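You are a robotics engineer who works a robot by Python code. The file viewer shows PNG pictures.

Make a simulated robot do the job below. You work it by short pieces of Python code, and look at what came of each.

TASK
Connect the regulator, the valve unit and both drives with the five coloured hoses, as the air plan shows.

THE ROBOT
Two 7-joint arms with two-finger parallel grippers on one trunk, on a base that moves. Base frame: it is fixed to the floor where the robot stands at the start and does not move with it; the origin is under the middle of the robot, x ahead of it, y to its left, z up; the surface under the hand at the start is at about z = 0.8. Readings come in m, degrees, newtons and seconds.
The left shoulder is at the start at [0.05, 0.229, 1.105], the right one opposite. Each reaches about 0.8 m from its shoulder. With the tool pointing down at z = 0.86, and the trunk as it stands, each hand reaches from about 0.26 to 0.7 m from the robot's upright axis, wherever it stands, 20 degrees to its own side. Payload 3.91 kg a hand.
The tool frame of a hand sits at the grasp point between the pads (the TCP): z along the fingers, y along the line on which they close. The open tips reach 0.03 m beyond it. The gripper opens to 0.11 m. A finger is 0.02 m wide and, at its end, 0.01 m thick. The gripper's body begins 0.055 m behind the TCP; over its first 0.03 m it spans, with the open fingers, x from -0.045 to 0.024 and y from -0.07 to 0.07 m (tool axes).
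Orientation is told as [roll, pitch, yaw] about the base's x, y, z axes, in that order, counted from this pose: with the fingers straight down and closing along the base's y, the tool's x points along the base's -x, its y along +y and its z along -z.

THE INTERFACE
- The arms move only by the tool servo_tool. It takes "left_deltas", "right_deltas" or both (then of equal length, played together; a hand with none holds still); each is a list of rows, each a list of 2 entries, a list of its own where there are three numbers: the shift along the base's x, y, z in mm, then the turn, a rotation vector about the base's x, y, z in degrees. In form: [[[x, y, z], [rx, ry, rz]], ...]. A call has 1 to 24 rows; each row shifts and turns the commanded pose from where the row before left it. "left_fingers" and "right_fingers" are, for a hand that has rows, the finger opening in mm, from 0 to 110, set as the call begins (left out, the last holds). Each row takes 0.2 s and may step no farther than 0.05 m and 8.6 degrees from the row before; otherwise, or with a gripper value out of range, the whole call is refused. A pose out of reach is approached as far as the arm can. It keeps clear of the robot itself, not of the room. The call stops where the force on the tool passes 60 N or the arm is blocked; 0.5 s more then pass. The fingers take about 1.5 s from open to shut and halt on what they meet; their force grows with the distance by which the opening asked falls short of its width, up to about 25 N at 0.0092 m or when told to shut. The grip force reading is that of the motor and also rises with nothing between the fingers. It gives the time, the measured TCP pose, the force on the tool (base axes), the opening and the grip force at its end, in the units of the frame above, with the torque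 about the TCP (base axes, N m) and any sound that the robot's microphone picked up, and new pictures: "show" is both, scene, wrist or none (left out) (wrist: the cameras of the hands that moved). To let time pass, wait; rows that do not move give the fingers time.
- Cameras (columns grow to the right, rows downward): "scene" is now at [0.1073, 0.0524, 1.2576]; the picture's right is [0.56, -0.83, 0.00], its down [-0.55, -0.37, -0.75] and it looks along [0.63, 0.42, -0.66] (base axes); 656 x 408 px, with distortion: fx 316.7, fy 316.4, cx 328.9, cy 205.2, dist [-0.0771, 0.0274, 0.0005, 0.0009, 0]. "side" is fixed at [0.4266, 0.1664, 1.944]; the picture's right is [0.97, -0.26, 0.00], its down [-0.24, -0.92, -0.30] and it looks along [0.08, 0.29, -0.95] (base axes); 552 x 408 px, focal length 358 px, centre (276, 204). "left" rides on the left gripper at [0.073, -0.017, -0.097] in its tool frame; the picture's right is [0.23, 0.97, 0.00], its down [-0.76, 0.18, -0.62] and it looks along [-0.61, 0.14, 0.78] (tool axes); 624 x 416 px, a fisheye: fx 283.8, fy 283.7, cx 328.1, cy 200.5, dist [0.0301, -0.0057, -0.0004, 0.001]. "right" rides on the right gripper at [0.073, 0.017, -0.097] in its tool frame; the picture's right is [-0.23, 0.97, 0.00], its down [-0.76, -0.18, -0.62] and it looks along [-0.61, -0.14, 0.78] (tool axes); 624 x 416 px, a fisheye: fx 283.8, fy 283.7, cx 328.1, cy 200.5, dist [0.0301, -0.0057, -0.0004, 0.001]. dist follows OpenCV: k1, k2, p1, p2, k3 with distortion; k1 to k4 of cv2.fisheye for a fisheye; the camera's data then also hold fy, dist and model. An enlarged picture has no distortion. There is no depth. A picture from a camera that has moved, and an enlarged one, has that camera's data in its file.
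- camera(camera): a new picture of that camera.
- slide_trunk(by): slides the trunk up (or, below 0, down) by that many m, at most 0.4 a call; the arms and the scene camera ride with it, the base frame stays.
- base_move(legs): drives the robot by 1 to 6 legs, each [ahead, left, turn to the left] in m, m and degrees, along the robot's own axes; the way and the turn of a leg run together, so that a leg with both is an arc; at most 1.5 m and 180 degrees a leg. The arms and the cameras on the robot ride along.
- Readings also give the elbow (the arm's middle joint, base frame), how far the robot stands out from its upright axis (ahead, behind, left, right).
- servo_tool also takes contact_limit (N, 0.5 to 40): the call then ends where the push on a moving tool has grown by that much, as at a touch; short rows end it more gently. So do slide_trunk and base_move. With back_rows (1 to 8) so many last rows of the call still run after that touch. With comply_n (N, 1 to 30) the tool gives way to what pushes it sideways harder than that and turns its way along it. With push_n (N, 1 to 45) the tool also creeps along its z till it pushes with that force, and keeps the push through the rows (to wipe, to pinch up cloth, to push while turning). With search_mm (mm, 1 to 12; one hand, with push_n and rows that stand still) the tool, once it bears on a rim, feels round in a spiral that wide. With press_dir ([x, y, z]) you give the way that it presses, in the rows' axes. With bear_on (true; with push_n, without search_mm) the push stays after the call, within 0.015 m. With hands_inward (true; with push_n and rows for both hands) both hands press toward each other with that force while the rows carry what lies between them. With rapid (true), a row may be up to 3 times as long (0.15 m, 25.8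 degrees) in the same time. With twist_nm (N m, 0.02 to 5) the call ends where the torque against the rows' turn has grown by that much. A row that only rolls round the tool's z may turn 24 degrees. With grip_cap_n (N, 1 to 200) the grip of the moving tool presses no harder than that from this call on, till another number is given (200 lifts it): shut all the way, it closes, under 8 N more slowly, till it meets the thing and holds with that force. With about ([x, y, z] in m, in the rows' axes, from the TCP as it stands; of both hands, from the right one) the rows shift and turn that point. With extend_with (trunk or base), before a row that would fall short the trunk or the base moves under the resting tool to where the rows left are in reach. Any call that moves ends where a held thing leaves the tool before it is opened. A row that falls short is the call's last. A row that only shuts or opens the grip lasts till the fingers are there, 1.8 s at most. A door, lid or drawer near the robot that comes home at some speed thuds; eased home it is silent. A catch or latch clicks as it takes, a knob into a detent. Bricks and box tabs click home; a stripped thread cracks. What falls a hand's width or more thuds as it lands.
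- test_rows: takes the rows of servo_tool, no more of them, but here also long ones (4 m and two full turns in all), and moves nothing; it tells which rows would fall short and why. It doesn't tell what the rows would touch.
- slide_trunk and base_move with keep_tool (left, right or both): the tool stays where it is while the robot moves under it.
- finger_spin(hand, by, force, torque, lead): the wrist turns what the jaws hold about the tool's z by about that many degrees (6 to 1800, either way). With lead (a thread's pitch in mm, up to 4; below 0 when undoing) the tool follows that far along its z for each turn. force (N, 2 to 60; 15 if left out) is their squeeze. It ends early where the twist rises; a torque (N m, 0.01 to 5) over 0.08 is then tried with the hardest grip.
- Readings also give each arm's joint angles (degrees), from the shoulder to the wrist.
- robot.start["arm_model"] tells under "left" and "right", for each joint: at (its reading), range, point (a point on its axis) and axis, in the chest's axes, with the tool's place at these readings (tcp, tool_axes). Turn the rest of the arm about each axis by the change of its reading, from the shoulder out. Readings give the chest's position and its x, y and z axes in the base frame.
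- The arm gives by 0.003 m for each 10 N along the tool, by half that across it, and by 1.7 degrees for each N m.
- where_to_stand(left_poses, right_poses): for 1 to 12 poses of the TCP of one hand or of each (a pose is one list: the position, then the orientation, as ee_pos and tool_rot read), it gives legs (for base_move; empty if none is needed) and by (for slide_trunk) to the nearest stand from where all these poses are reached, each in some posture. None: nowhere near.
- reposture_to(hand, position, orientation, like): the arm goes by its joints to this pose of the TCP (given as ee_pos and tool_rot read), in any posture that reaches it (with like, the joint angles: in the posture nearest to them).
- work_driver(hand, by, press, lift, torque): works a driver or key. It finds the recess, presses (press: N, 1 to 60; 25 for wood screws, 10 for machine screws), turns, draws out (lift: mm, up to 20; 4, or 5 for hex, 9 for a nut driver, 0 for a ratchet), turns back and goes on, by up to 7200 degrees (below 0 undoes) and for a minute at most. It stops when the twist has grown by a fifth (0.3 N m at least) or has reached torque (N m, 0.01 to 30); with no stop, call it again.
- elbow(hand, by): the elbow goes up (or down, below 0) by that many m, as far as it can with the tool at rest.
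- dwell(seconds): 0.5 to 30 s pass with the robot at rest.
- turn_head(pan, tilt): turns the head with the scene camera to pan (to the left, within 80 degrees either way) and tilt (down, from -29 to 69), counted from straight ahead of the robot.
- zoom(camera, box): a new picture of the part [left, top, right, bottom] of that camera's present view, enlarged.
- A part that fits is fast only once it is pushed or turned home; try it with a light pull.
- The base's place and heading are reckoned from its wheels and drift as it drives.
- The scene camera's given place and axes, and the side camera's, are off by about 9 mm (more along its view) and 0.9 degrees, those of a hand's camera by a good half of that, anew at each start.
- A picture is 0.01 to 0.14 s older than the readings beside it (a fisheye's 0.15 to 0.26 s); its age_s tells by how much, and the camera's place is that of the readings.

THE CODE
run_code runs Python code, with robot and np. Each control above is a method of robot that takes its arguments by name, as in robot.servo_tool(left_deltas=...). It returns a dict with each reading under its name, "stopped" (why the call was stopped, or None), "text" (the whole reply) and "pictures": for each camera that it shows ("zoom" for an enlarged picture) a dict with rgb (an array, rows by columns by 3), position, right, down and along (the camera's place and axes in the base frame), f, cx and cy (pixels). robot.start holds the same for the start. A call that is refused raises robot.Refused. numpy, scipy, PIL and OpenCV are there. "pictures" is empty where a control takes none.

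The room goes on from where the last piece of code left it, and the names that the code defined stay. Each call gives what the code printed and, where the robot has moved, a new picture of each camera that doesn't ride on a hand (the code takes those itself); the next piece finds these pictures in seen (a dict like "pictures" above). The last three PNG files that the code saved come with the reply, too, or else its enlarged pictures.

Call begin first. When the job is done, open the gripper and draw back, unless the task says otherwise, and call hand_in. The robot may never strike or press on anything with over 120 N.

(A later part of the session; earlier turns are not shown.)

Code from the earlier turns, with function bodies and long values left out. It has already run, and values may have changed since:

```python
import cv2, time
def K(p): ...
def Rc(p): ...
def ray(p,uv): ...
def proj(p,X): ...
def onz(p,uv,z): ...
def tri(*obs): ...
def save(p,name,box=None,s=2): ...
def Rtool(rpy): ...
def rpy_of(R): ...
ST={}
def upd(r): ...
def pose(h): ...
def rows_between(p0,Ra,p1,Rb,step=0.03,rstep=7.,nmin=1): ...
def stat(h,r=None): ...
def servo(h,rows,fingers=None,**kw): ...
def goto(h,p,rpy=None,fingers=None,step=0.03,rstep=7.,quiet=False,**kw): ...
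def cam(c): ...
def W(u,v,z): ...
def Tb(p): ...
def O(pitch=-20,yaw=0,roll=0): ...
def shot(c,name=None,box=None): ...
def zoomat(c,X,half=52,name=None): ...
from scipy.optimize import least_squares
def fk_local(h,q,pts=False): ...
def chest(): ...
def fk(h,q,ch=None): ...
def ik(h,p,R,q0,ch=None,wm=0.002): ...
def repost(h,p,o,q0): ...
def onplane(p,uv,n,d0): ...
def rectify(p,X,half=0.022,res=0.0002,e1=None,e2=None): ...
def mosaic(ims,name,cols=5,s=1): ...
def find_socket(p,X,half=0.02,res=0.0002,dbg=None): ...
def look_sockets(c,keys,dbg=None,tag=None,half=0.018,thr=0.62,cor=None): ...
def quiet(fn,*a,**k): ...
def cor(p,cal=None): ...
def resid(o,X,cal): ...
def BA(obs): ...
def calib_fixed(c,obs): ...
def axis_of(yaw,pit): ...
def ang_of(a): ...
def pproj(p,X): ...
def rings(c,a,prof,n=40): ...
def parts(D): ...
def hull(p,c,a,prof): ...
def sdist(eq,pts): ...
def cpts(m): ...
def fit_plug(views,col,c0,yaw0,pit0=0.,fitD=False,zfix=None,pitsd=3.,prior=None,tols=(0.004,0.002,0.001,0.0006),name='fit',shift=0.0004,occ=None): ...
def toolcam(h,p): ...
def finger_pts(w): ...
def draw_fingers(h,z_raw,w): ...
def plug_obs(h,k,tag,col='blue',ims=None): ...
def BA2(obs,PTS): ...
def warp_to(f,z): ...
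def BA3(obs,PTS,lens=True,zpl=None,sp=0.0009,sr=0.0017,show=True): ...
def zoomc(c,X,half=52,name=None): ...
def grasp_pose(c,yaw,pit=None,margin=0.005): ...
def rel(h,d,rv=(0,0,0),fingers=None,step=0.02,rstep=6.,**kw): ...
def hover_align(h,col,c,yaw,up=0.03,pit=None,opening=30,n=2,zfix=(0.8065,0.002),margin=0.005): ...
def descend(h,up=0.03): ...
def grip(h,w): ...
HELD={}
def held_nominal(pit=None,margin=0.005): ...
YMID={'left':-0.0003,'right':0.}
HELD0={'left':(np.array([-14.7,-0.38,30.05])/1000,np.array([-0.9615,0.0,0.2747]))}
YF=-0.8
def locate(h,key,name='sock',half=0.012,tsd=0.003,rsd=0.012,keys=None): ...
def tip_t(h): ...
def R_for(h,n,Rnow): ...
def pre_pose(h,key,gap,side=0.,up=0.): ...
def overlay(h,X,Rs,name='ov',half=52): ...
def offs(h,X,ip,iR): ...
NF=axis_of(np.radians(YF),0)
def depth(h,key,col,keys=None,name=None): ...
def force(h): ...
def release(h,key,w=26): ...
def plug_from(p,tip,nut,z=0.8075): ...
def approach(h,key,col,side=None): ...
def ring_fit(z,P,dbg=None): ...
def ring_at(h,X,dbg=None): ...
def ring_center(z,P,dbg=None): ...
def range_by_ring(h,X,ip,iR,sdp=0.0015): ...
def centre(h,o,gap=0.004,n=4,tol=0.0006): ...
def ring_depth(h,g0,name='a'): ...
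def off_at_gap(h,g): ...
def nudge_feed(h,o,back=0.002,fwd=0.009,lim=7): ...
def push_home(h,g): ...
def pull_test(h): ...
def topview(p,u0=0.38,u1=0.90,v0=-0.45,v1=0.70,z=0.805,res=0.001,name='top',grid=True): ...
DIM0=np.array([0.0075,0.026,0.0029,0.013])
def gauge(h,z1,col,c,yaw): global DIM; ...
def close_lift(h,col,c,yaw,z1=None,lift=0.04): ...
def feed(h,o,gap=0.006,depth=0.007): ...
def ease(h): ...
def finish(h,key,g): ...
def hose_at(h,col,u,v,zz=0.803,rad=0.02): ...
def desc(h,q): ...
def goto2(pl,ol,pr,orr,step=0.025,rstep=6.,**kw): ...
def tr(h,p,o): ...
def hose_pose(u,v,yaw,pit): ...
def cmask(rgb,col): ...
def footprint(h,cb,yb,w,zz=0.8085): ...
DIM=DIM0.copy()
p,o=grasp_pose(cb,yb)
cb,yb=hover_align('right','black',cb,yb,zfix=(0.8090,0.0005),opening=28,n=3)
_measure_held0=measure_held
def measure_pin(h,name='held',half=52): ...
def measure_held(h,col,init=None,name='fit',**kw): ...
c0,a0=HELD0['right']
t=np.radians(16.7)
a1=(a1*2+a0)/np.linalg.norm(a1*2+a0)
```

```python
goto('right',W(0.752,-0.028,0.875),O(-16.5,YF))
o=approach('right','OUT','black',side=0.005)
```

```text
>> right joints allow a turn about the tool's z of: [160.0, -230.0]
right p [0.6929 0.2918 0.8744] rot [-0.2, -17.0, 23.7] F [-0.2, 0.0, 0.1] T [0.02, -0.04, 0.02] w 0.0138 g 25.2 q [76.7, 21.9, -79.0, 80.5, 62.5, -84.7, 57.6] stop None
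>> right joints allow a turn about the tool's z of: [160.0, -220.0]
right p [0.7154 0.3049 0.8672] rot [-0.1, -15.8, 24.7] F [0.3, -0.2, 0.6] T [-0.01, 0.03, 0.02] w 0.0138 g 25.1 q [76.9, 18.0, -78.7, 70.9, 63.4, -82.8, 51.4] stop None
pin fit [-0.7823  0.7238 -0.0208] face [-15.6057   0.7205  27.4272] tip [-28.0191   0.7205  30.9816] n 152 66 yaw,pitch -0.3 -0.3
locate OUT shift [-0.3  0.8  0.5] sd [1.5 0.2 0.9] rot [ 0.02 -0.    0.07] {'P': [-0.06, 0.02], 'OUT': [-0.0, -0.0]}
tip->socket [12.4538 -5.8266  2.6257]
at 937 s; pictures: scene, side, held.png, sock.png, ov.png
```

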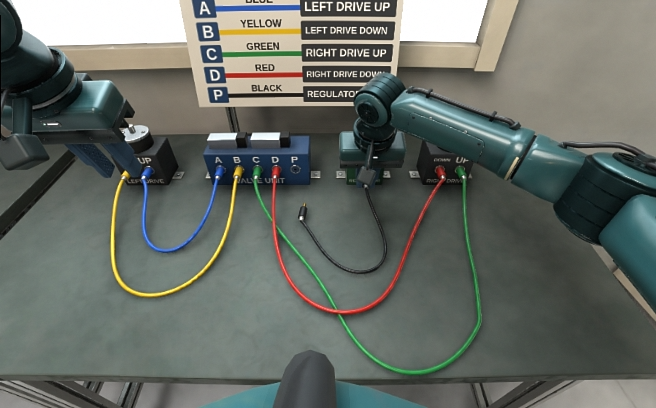

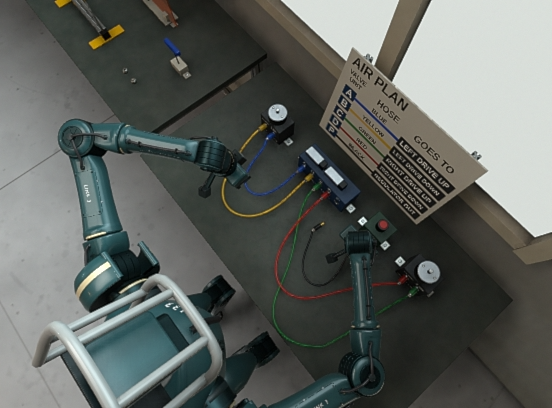

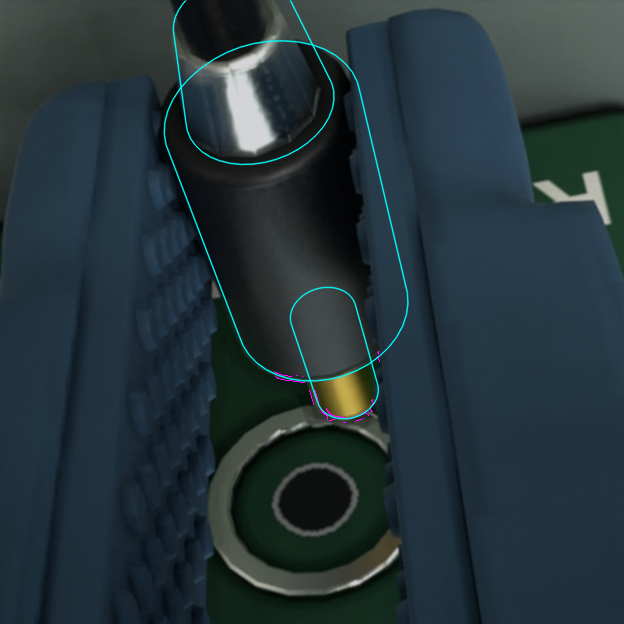

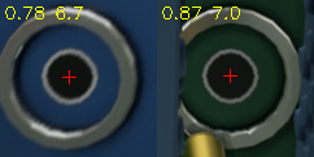

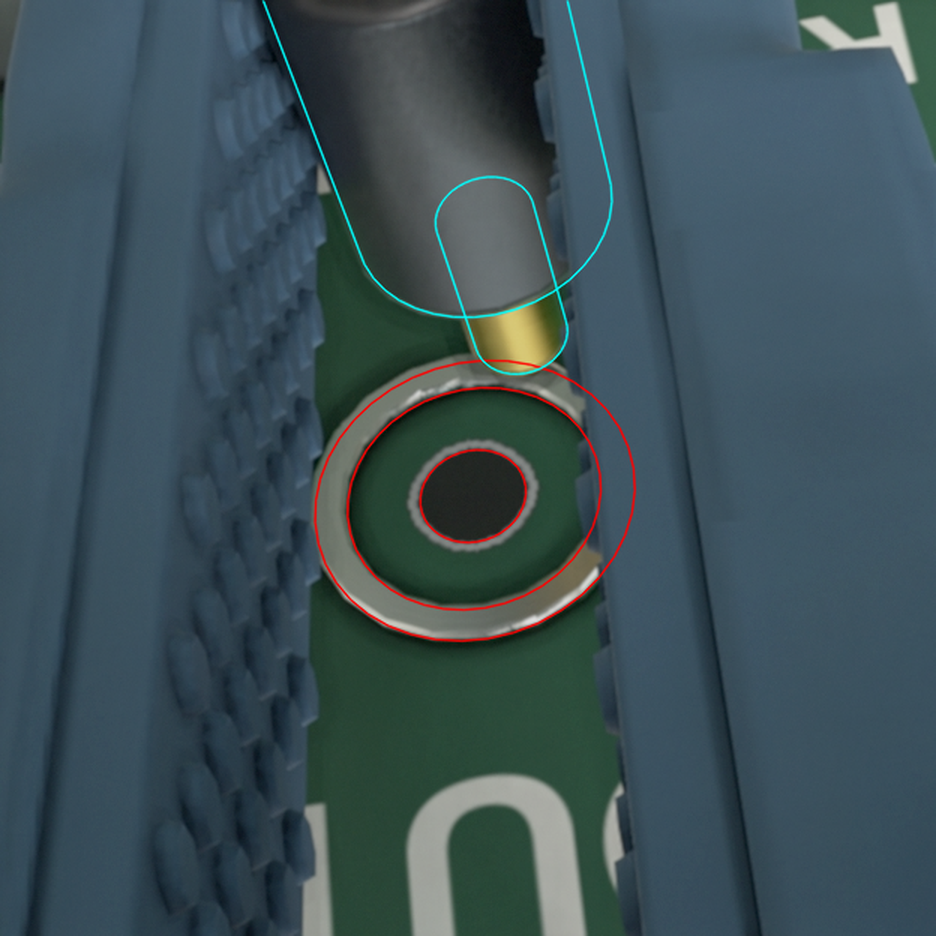

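```python
o=off_at_gap('right',0.0108)
g,stp=feed('right',o); print(g,stp)
```

```text
at gap 0.0108 tip->socket [10.7989 -5.7163  3.5637] 81
>> right joints allow a turn about the tool's z of: [130.0, -220.0]
moved 0.010363218315212988
right p [0.7308 0.3067 0.872 ] rot [-0.1, -15.5, 24.8] F [-4.9, -0.6, -0.2] T [0.01, 0.12, 0.04] w 0.0138 g 24.9 q [77.6, 16.5, -77.9, 65.6, 64.3, -82.2, 47.4] stop None
gap by ring -4.4 lat -0.2 n 44 F [-4.7  1.5 -0.2]
-0.004427379547599064 None
at 941 s; pictures: scene, side, a.png
```

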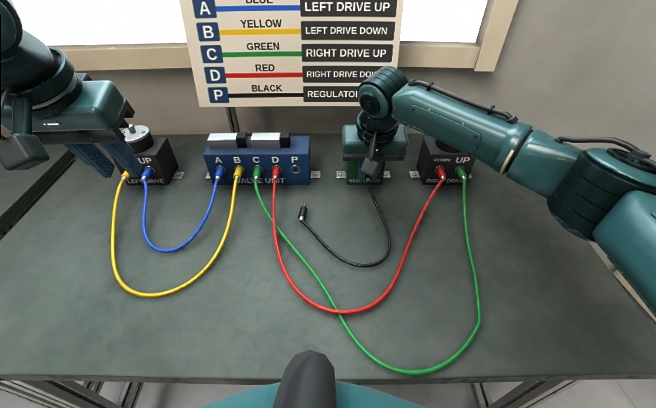

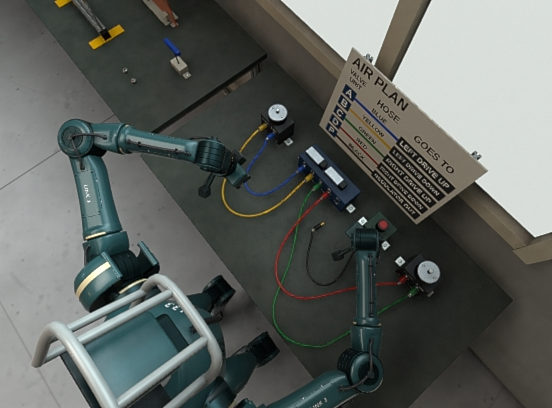

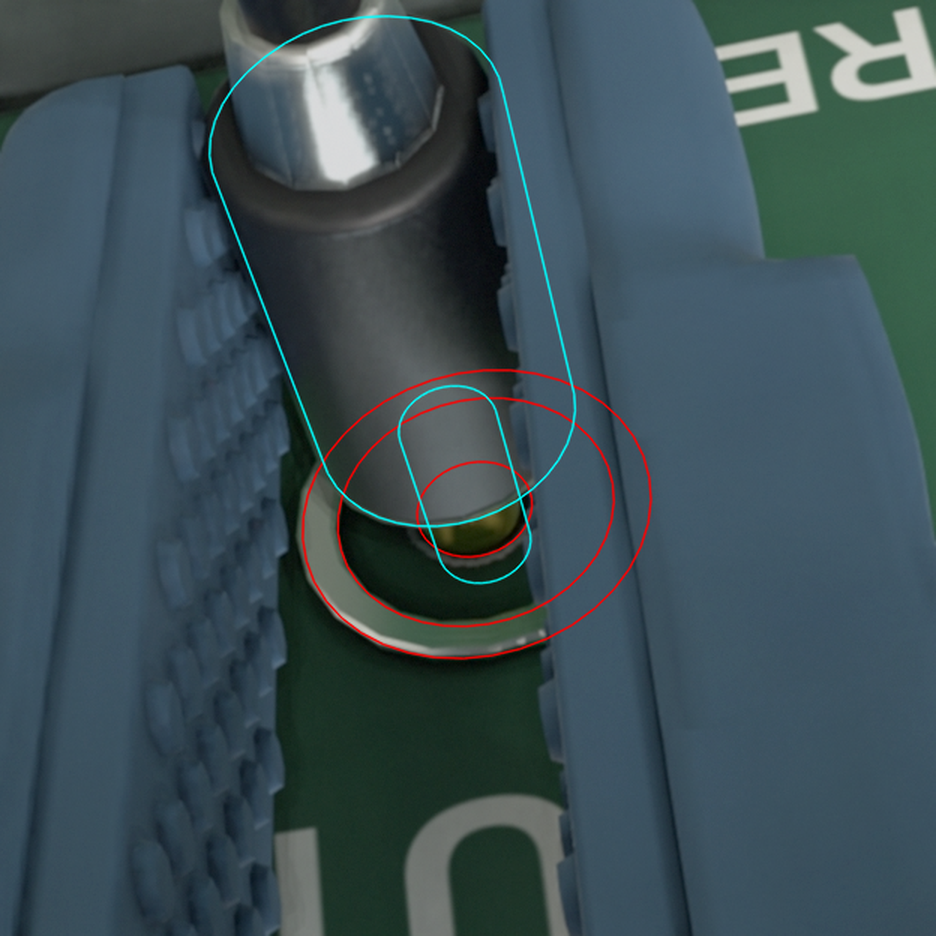

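```python
print(finish('right','OUT',g))
```

```text
ease [-6.2  1.7  0.3] [-5.1  1.7 -0.9]
>> right joints allow a turn about the tool's z of: [130.0, -220.0] | heard: snap
F [-19.6522   0.4473   1.6   ] p [ 0.8014 -0.0307  0.8713]
gap by ring -13.8 lat -0.4 n 30 F [-19.7   0.4   1.6]
pull [-18.6  -6.7   0.7   2.1   2.5   4.1]
gap by ring -14.1 lat -0.4 n 30 F [ 4.1  2.8 -0.2]
rest [ 2.0957  1.8915 -0.1   ]
>> right joints allow a turn about the tool's z of: [160.0, -220.0]
right p [0.6833 0.283  0.9261] rot [-0.2, -16.0, 24.7] F [0.6, 0.4, -0.2] T [0.02, -0.01, 0.0] w 0.0258 g 0.1 q [82.3, 23.8, -77.5, 84.6, 68.3, -90.3, 57.9] stop None
True
at 955 s; pictures: scene, side, home.png, pull.png
```

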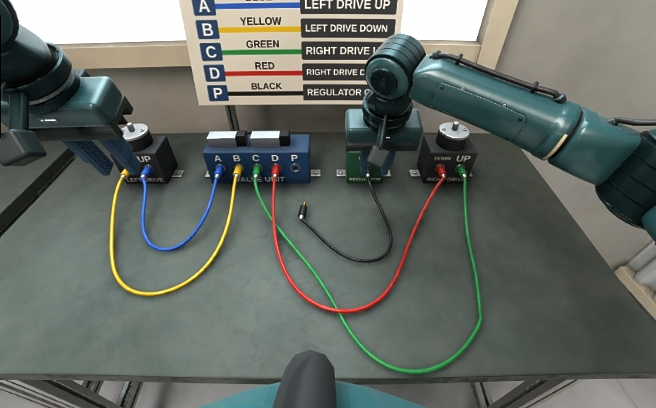

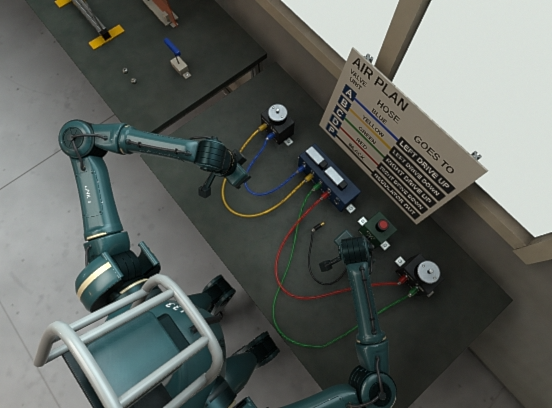

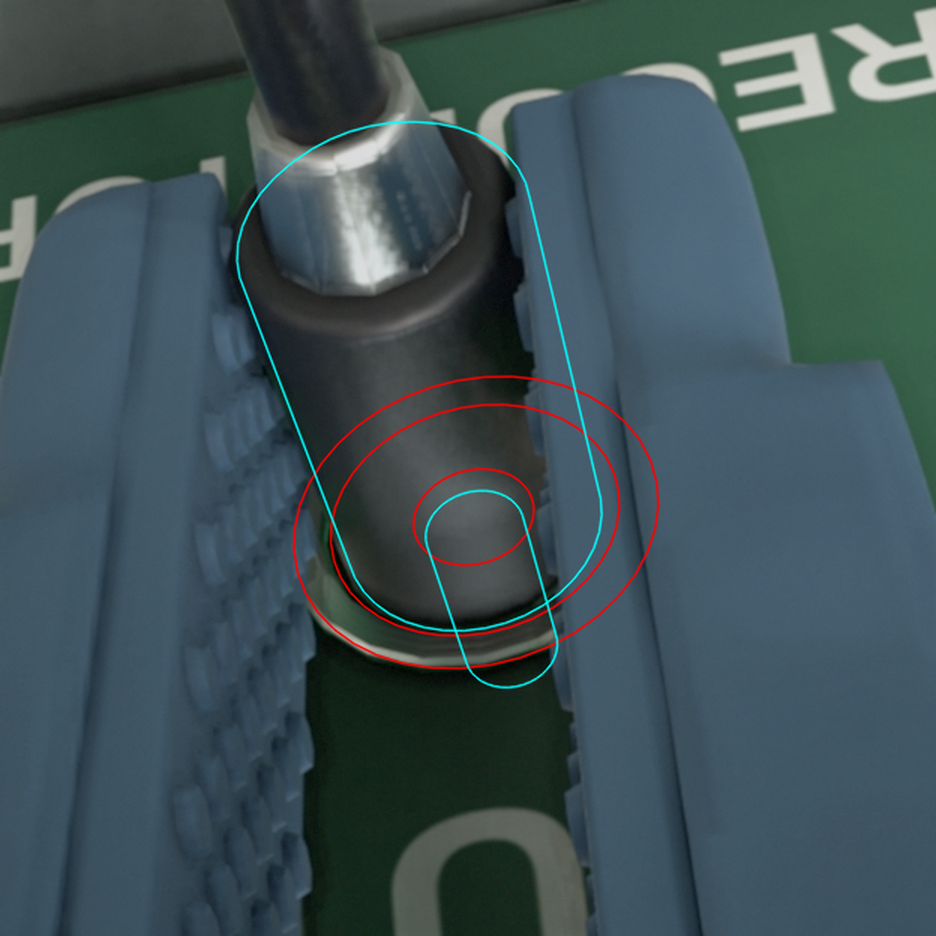

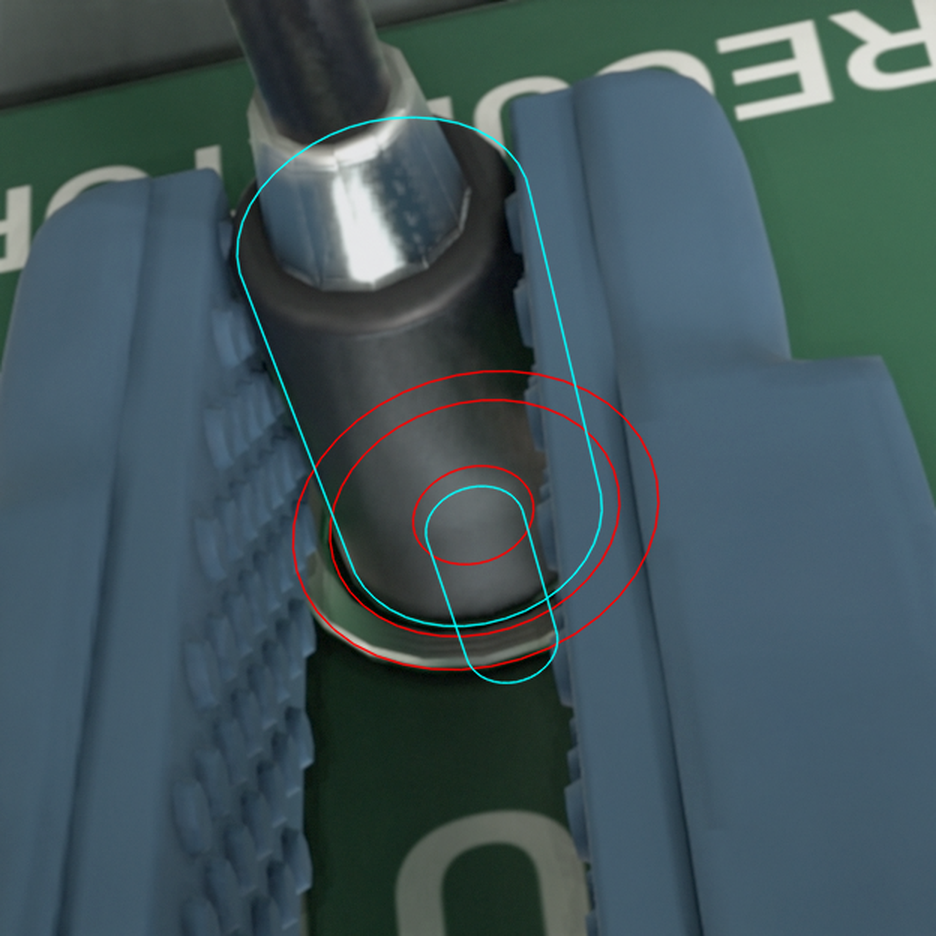

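```python
goto('right',W(0.70,-0.08,1.0),O(-17,0))
goto('right',W(0.55,-0.38,1.02),O(-17,0))
DIM=DIM0.copy()
cb=W(0.747,0.100,0.8075); yb=-6
p,o=grasp_pose(cb,yb); print(tr('left',p,o))
goto('left',p+[0,0,.10]-0.02*NF,o,fingers=28)
cb,yb=hover_align('left','black',cb,yb,zfix=(0.8075,0.0005),opening=28,n=3)
```

```text
>> right joints allow a turn about the tool's z of: [120.0, -230.0]
right p [0.6676 0.2254 1.0004] rot [0.3, -16.6, 24.7] F [-0.2, -0.4, -0.4] T [0.01, -0.08, 0.01] w 0.0258 g 0.0 q [87.0, 33.8, -71.4, 96.9, 74.7, -98.5, 58.8] stop None
>> right joints allow a turn about the tool's z of: [150.0, -190.0]
right p [ 0.6591 -0.1124  1.0198] rot [-0.1, -17.4, 24.9] F [-0.1, -0.3, 0.5] T [-0.01, -0.04, 0.01] w 0.0258 g 0.1 q [80.8, 93.4, -61.3, 115.6, 92.5, -91.2, 21.8] stop None
every row is in reach
>> left joints allow a turn about the tool's z of: [240.0, -110.0]
left p [0.5939 0.3904 0.9334] rot [0.2, -16.8, 19.1] F [-0.1, -0.8, -0.2] T [0.03, 0.01, -0.02] w 0.0277 g 0.1 q [108.8, 18.0, -112.9, 91.1, 92.0, -66.5, 67.3] stop None
>> left joints allow a turn about the tool's z of: [230.0, -100.0]
plug face [0.7474 0.0989 0.8077] yaw,pitch -7.7 3.0 D [ 7.5 26.   2.9 13. ] shifts [-0.  0.] n [(605, 58)]
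corr [-0.0916 -1.3467 -0.9514] [ 0.2299  0.2412 -1.6911]
plug face [0.7461 0.0993 0.8068] yaw,pitch -7.9 2.7 D [ 7.5 26.   2.9 13. ] shifts [ 0. -0.] n [(558, 59)]
corr [-0.8612 -0.2631  1.0936] [-0.16    0.1987 -0.0512]
plug face [0.7467 0.0975 0.8072] yaw,pitch -7.5 2.7 D [ 7.5 26.   2.9 13. ] shifts [ 0. -0.] n [(512, 38)]
corr [-0.1143  0.1008 -0.1175] [ 0.153  -0.1423  0.288 ]
left p [0.6118 0.3972 0.8637] rot [-0.2, -16.8, 17.1] F [0.2, -0.1, 0.7] T [-0.02, 0.0, 0.0] w 0.0277 g 0.1 q [100.0, 15.5, -115.9, 84.8, 86.3, -60.0, 64.9] stop None
at 964 s; pictures: scene, side, fit.png
```

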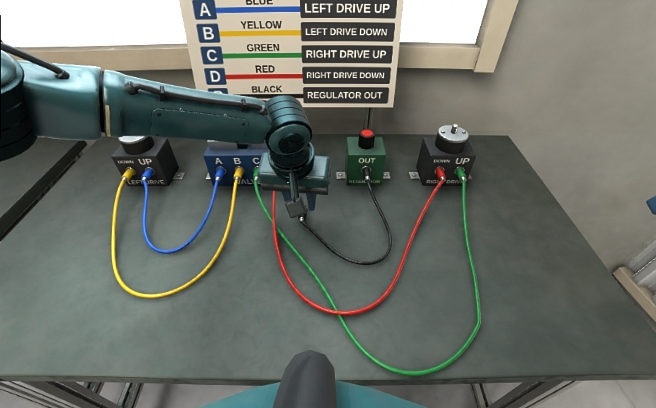

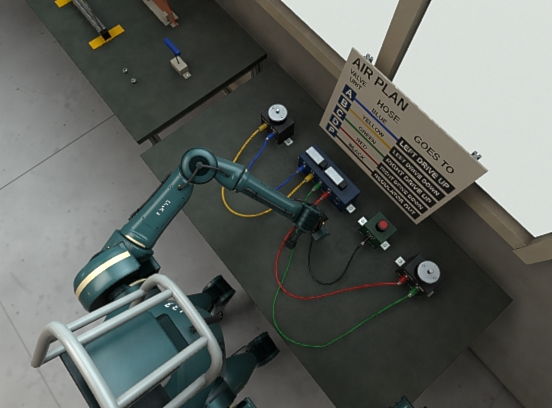

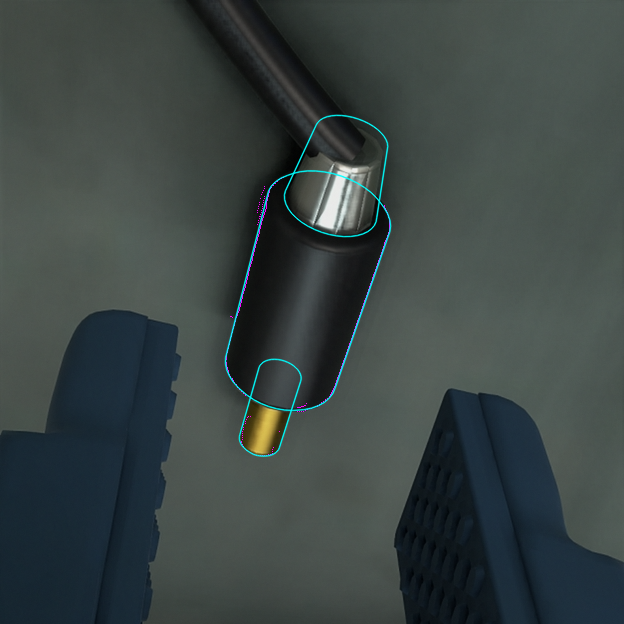

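```python
descend('left')
z1=zoomc('left',cb,62); gauge('left',z1,'black',cb,yb)
c0,a0=HELD0['left']; t=np.radians(-ST['left_tool_rot'][1]); a1=np.array([-np.cos(t),0,np.sin(t)]); a1=(a1*3+a0)/np.linalg.norm(a1*3+a0)
HELD0['left']=(c0-0.013*a0+0.013*a1,a1); print(HELD0['left'])
quiet(grip,'left',0); print('w',ST['left_gripper_width'])
r=rel('left',[0,0,0.035],step=0.007); stat('left'); measure_held('left','black',HELD0['left'],name='held');
```

```text
touch 0.8304 [-0.6, 0.2, 0.3]
left p [0.6126 0.3975 0.8325] rot [-0.2, -16.8, 17.1] F [0.1, -1.0, 0.6] T [-0.01, -0.01, 0.03] w 0.0277 g 0.0 q [96.5, 14.8, -116.9, 83.3, 83.2, -57.8, 65.9] stop None
plug face [0.7472 0.0987 0.8061] yaw,pitch -7.7 2.7 D [ 7.5 26.   2.9 13. ] shifts [ 0. -0.] n [(502, 45)]
scale 0.993 in tool [-15.6153   0.6064  29.5556] [-0.9699  0.0022  0.2433]
(array([-0.0155, -0.0003,  0.03  ]), array([-0.9607,  0.    ,  0.2777]))
w 0.0134
>> left joints allow a turn about the tool's z of: [230.0, -110.0]
left p [0.6124 0.3986 0.8684] rot [-0.2, -16.8, 17.1] F [-0.8, -0.1, 0.6] T [-0.03, 0.0, -0.02] w 0.0134 g 25.1 q [99.6, 16.0, -114.4, 85.0, 85.7, -61.3, 64.6] stop None
pin fit [-0.7292 -0.2951  0.0015] face [-14.7942  -0.5926  29.7957] tip [-27.1982  -0.5926  33.3809] n 74 49 yaw,pitch -7.8 0.6
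at 971 s; pictures: scene, side, pre.png, held.png
```

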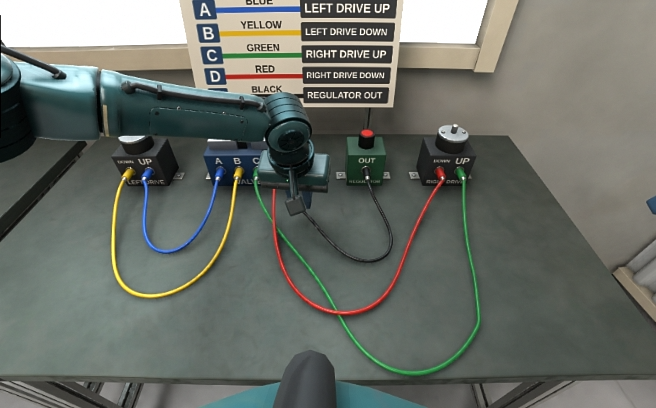

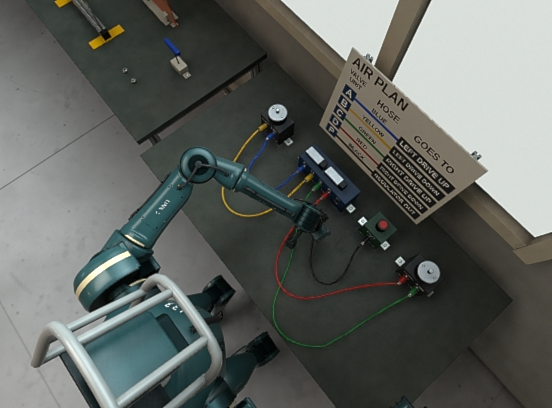

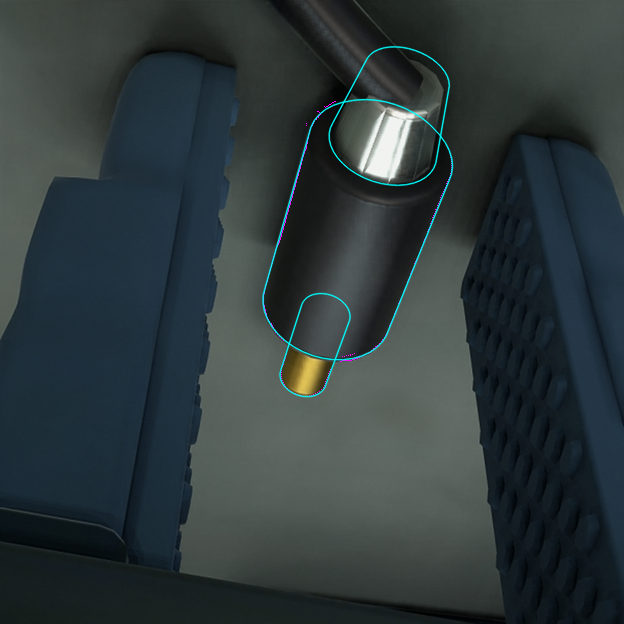

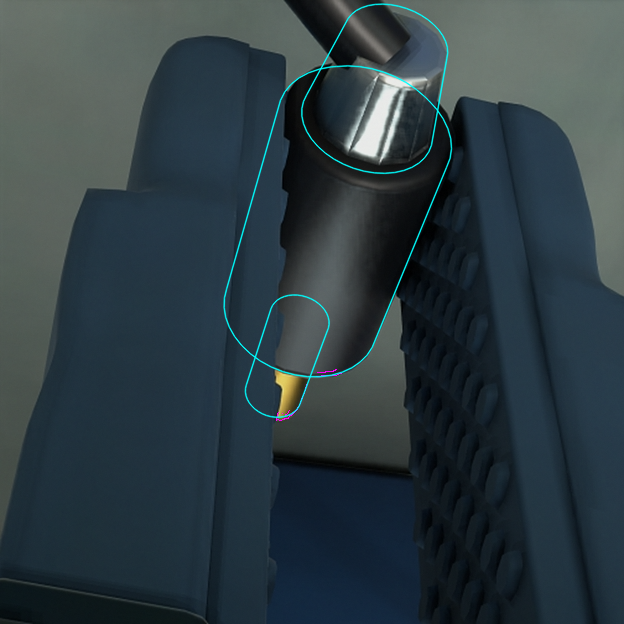

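```python
goto('left',W(0.752,0.112,0.875),O(-16.5,YF),step=0.01)
o=approach('left','P','black',side=-0.009)
```

```text
>> left joints allow a turn about the tool's z of: [230.0, -100.0]
left p [0.6339 0.4182 0.8741] rot [0.3, -16.6, 24.2] F [-0.1, -0.7, -0.6] T [0.0, -0.05, 0.0] w 0.0134 g 25.1 q [98.8, 14.2, -113.3, 77.2, 87.7, -64.0, 65.2] stop None
>> left joints allow a turn about the tool's z of: [230.0, -110.0]
left p [0.6589 0.4304 0.8706] rot [-0.3, -16.0, 24.4] F [0.7, 0.4, -1.1] T [-0.01, 0.02, 0.0] w 0.0134 g 24.7 q [96.4, 11.5, -112.8, 67.8, 90.4, -63.5, 58.3] stop None
pin fit [-0.3535 -0.3379  0.0055] face [-15.1563  -0.6371  29.8979] tip [-27.5604  -0.6371  33.4831] n 77 40 yaw,pitch -0.7 -0.1
locate P shift [ 0.7 -1.7  0.6] sd [2.4 0.4 1.7] rot [0. 0. 0.] {'P': [0.0, -0.0]}
tip->socket [12.404   6.7564  0.1872]
at 974 s; pictures: scene, side, held.png, sock.png, ov.png
```

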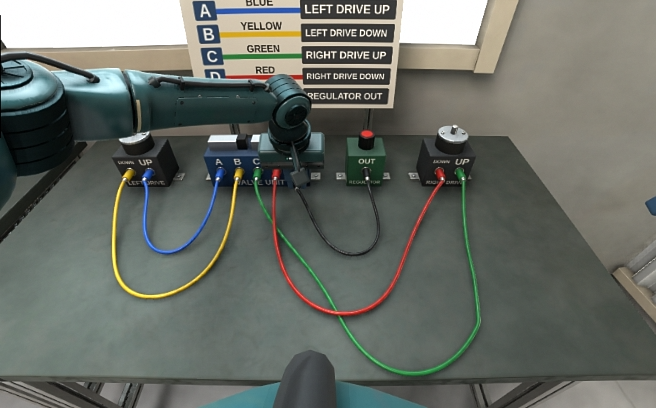

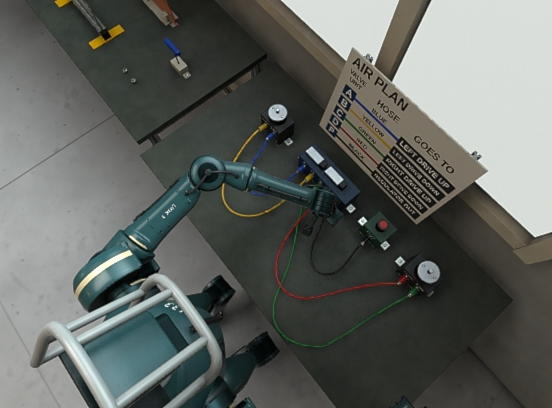

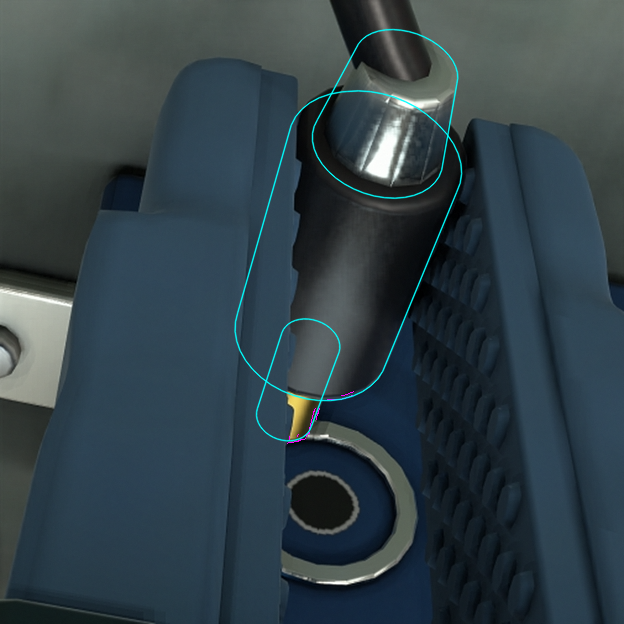

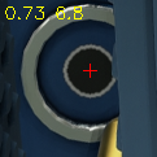

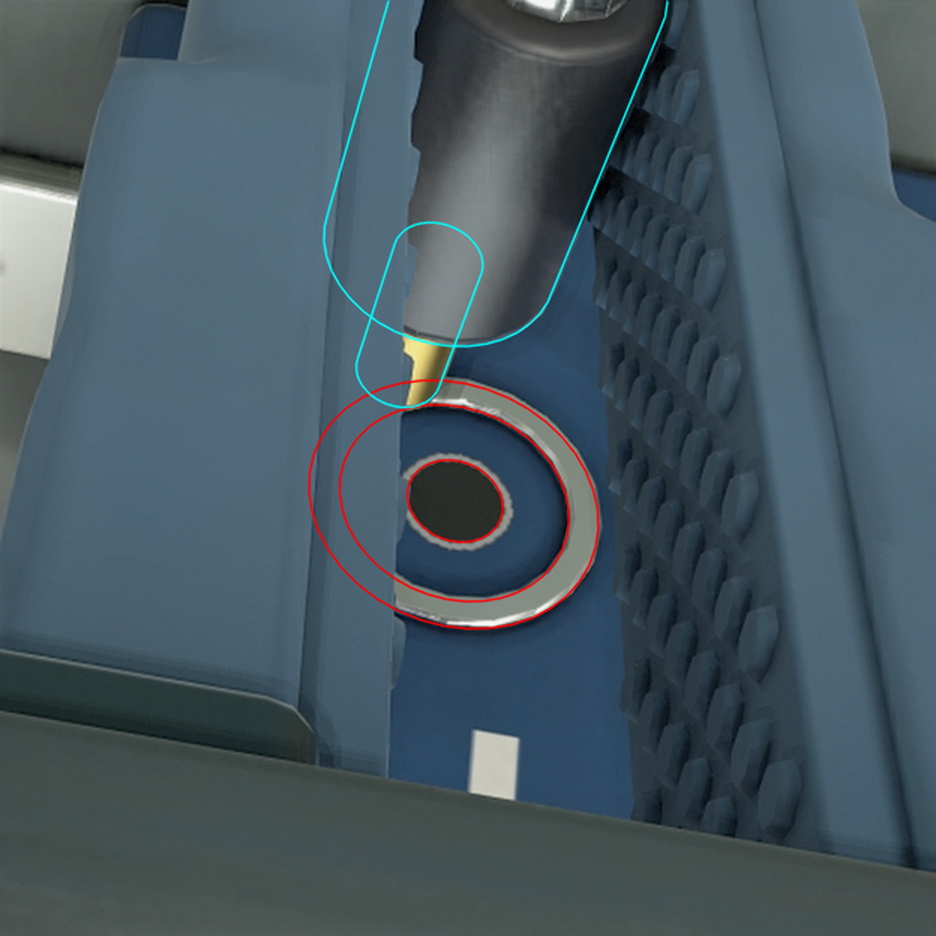

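```python
o=off_at_gap('left',0.0112)
g,stp=feed('left',o); print(g,stp)
```

```text
at gap 0.0112 tip->socket [11.1989 -2.7971 -3.8228] 6
>> left joints allow a turn about the tool's z of: [220.0, -110.0] | stopped in row 11 (left hand): the force on the tool changed by as much as was asked; the commanded pose now lies on the row's line, as far along as the tool got
moved 0.005572098076627963
left p [0.67   0.4318 0.8668] rot [-0.2, -15.7, 24.4] F [-1.2, -0.6, 0.1] T [-0.03, 0.04, -0.02] w 0.0134 g 25.8 q [94.8, 9.4, -111.8, 62.7, 91.1, -64.1, 55.2] stop stopped in row 11 (left hand): the force on the tool changed by as much as was asked; the commanded pose now lies on the row's line, as far along as the tool got
gap by ring 0.4 lat nan n 0 F [-1.3 -0.   0.1]
0.0004279019233720373 stopped in row 11 (left hand): the force on the tool changed by as much as was asked; the commanded pose now lies on the row's line, as far along as the tool got
at 978 s; pictures: scene, side, a.png
```

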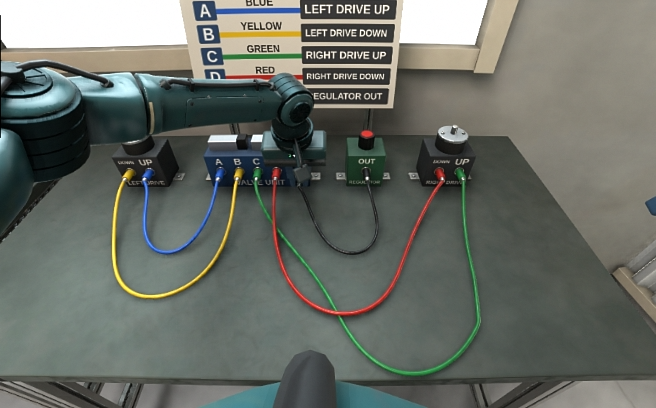

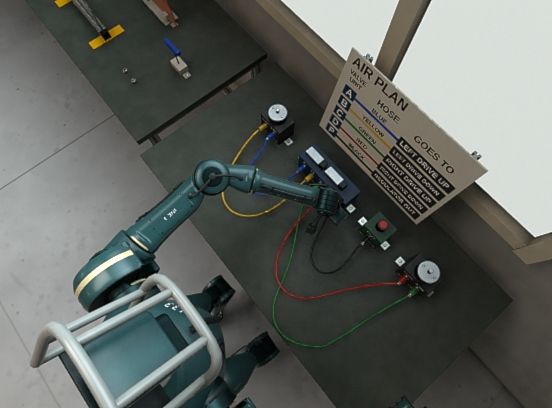

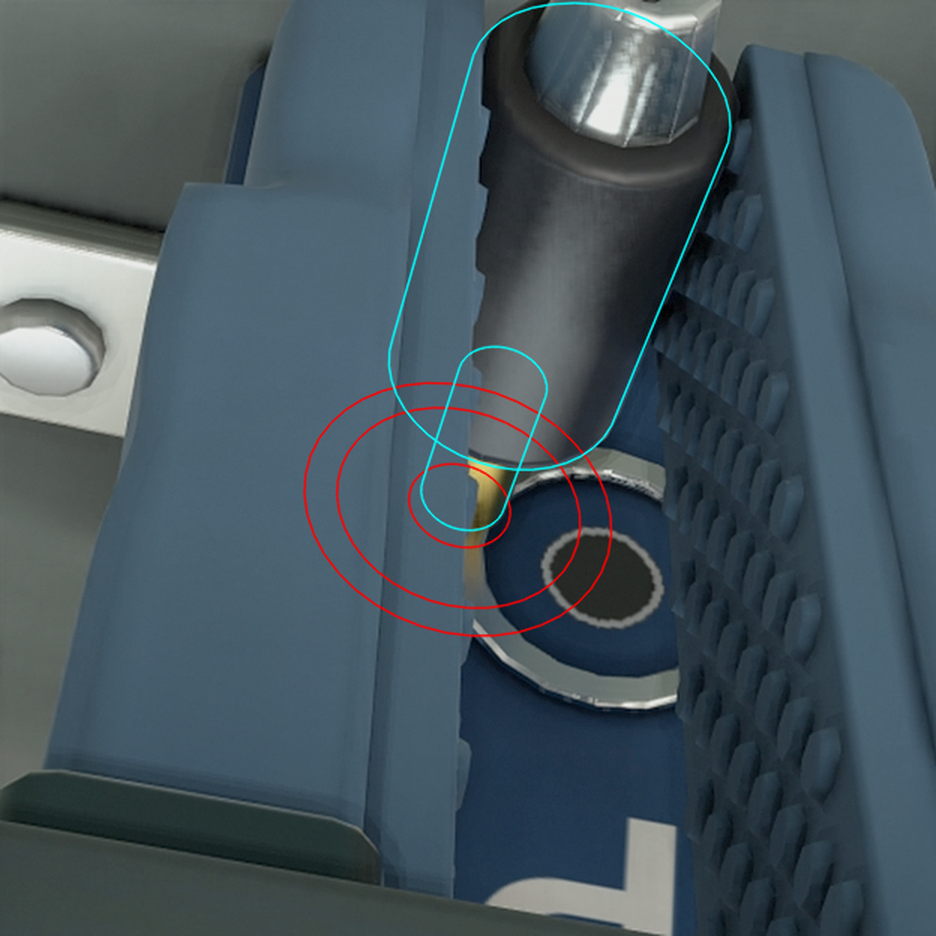

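```python
quiet(rel,'left',-0.012*NF,step=0.004)
o=approach('left','P','black',side=-0.009)
f=shot('left'); cp=cor(f)['position']; tp,tR=pose('left'); tip=tp+tR@tip_t('left'); X=tip+o; d=(X-cp)/((X-cp)@NF)
o2=o-0.001*d; print(Tb(o)*1000,Tb(o2)*1000)
```

```text
>> left joints allow a turn about the tool's z of: [230.0, -110.0]
left p [0.6573 0.4294 0.8699] rot [0.3, -16.2, 24.2] F [0.2, -0.1, -1.2] T [-0.02, -0.03, 0.01] w 0.0134 g 24.8 q [96.1, 11.4, -112.4, 68.1, 89.3, -64.1, 58.9] stop None
pin fit [-0.6706 -0.1681 -0.0079] face [-14.8483  -0.4672  29.8214] tip [-27.2524  -0.4672  33.4066] n 92 53 yaw,pitch -0.8 0.1
locate P shift [ 0.4 -2.3  0. ] sd [2.4 0.4 1.7] rot [0. 0. 0.] {'P': [0.0, 0.0]}
tip->socket [14.6858  7.6681  0.1442]
[14.6858  7.6681  0.1442] [13.6831  7.488   0.8441]
at 980 s; pictures: scene, side, held.png, sock.png, ov.png
```

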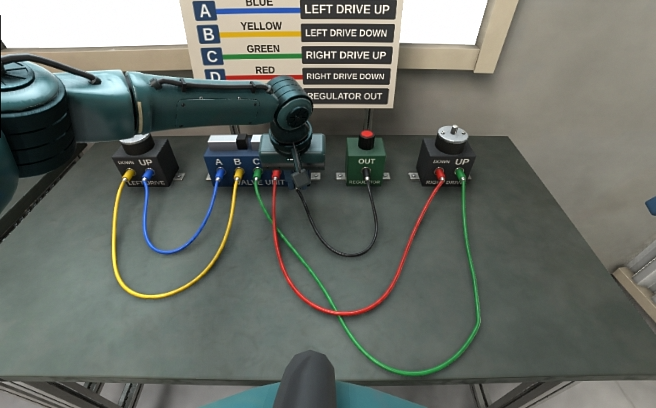

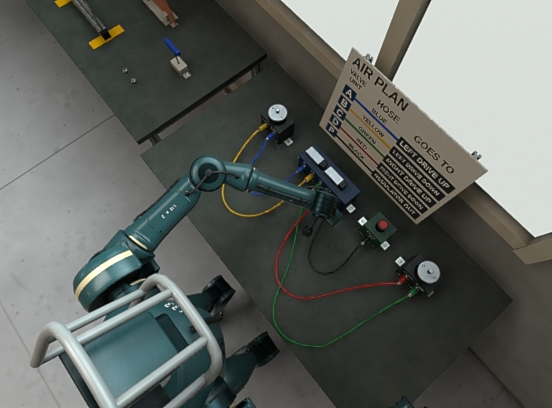

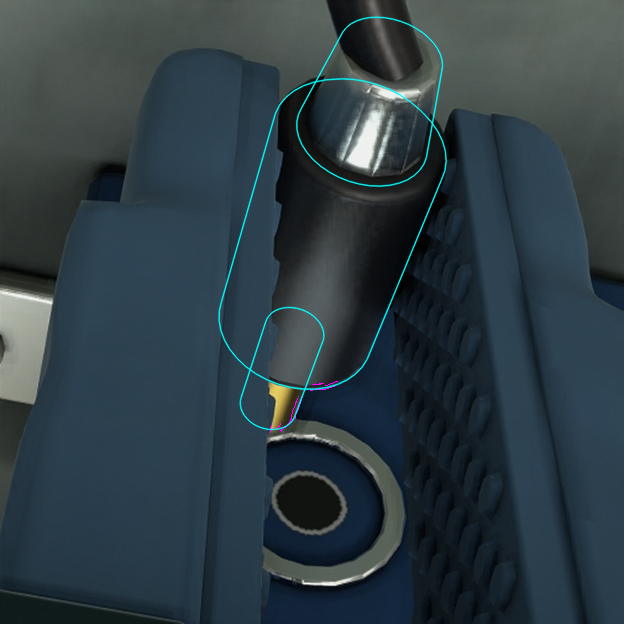

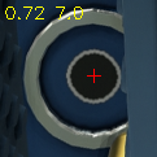

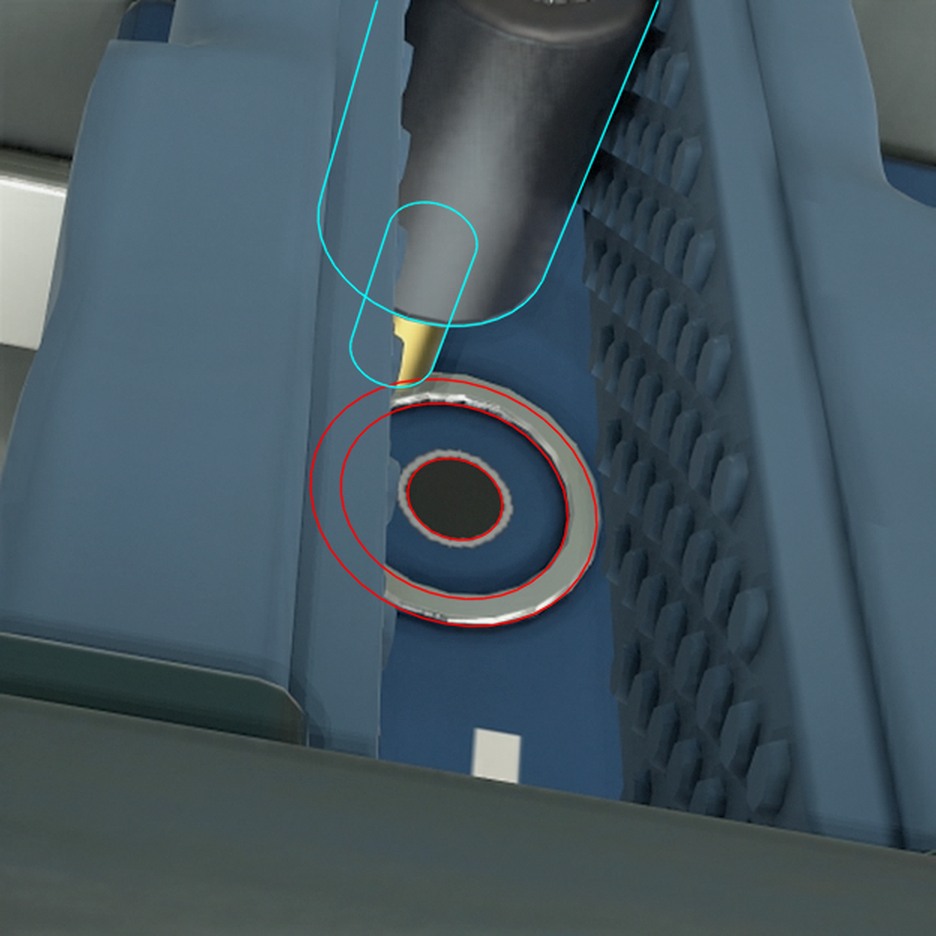

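```python
g,stp=feed('left',o2); print(g,stp)
```

```text
>> left joints allow a turn about the tool's z of: [220.0, -120.0]
moved 0.011913822512705884
left p [0.671  0.444  0.8715] rot [0.4, -16.0, 24.2] F [-3.9, -2.1, 2.2] T [0.0, 0.0, 0.04] w 0.0134 g 24.9 q [94.7, 10.2, -111.2, 61.9, 90.4, -64.7, 53.8] stop None
gap by ring -5.1 lat 0.1 n 37 F [-4.4 -0.3  2.2]
-0.005079178374529115 None
at 984 s; pictures: scene, side, a.png
```

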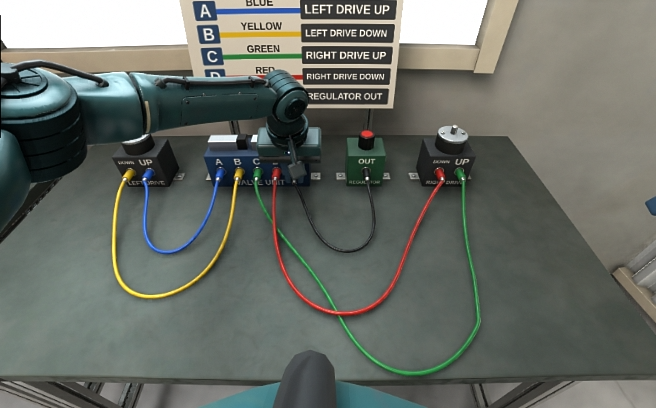

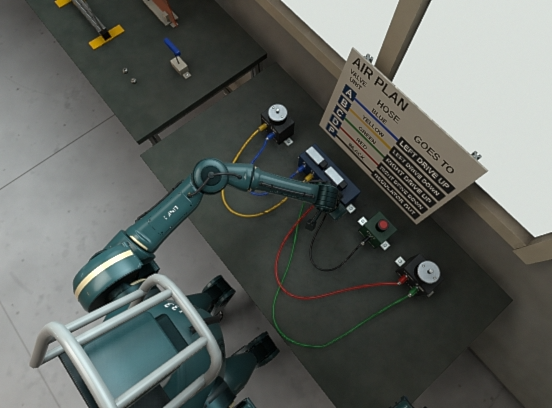

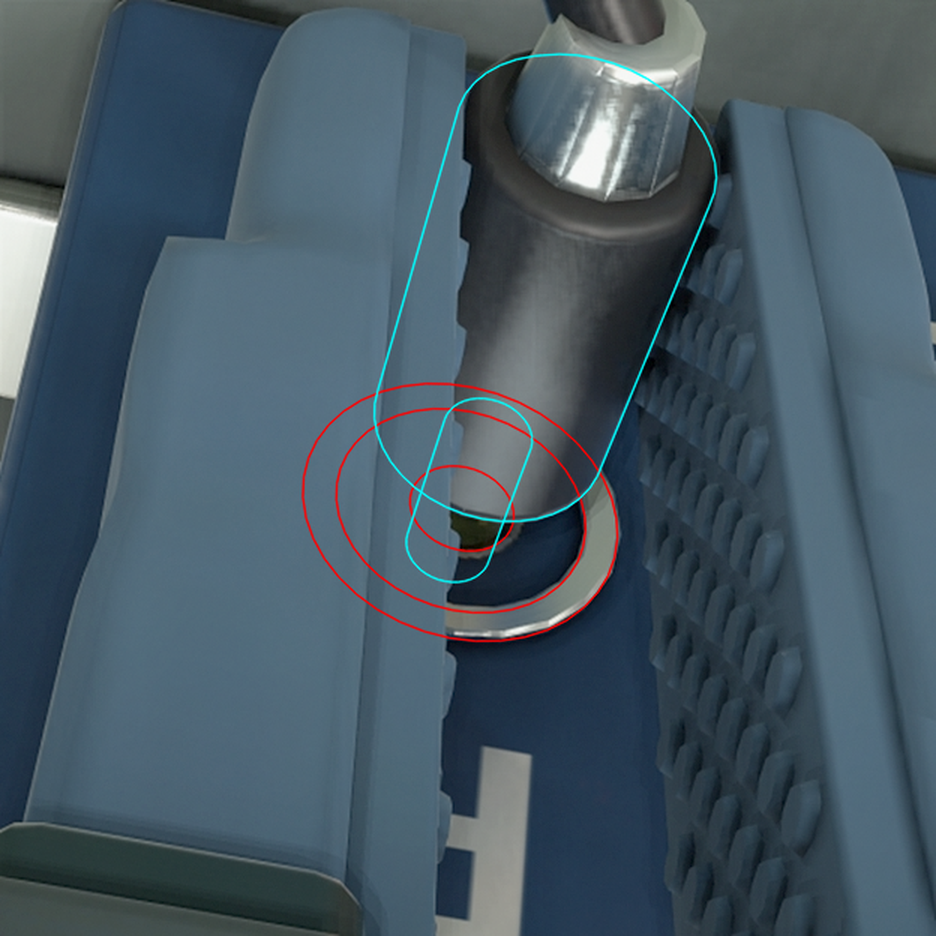

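```python
print(finish('left','P',g))
```

```text
ease [-3.9  1.3  2.7] [-2.7  0.2  0.9]
>> left joints allow a turn about the tool's z of: [220.0, -120.0] | heard: snap
F [-16.4328   2.1458   2.2   ] p [0.8039 0.1179 0.8705]
gap by ring -13.9 lat 0.3 n 27 F [-16.4   2.1   2.2]
pull [-17.   -6.6  -0.4   1.8   4.5]
gap by ring -14.0 lat 0.2 n 28 F [ 4.5 -4.1 -2.5]
rest [-0.0178 -0.9847 -2.3   ]
>> left joints allow a turn about the tool's z of: [220.0, -120.0]
left p [0.6211 0.4218 0.9266] rot [0.1, -16.5, 23.9] F [0.8, -0.6, 0.3] T [0.0, -0.03, 0.01] w 0.0255 g 0.0 q [103.8, 17.7, -110.7, 82.0, 90.5, -68.4, 64.5] stop None
True
at 998 s; pictures: scene, side, home.png, pull.png
```

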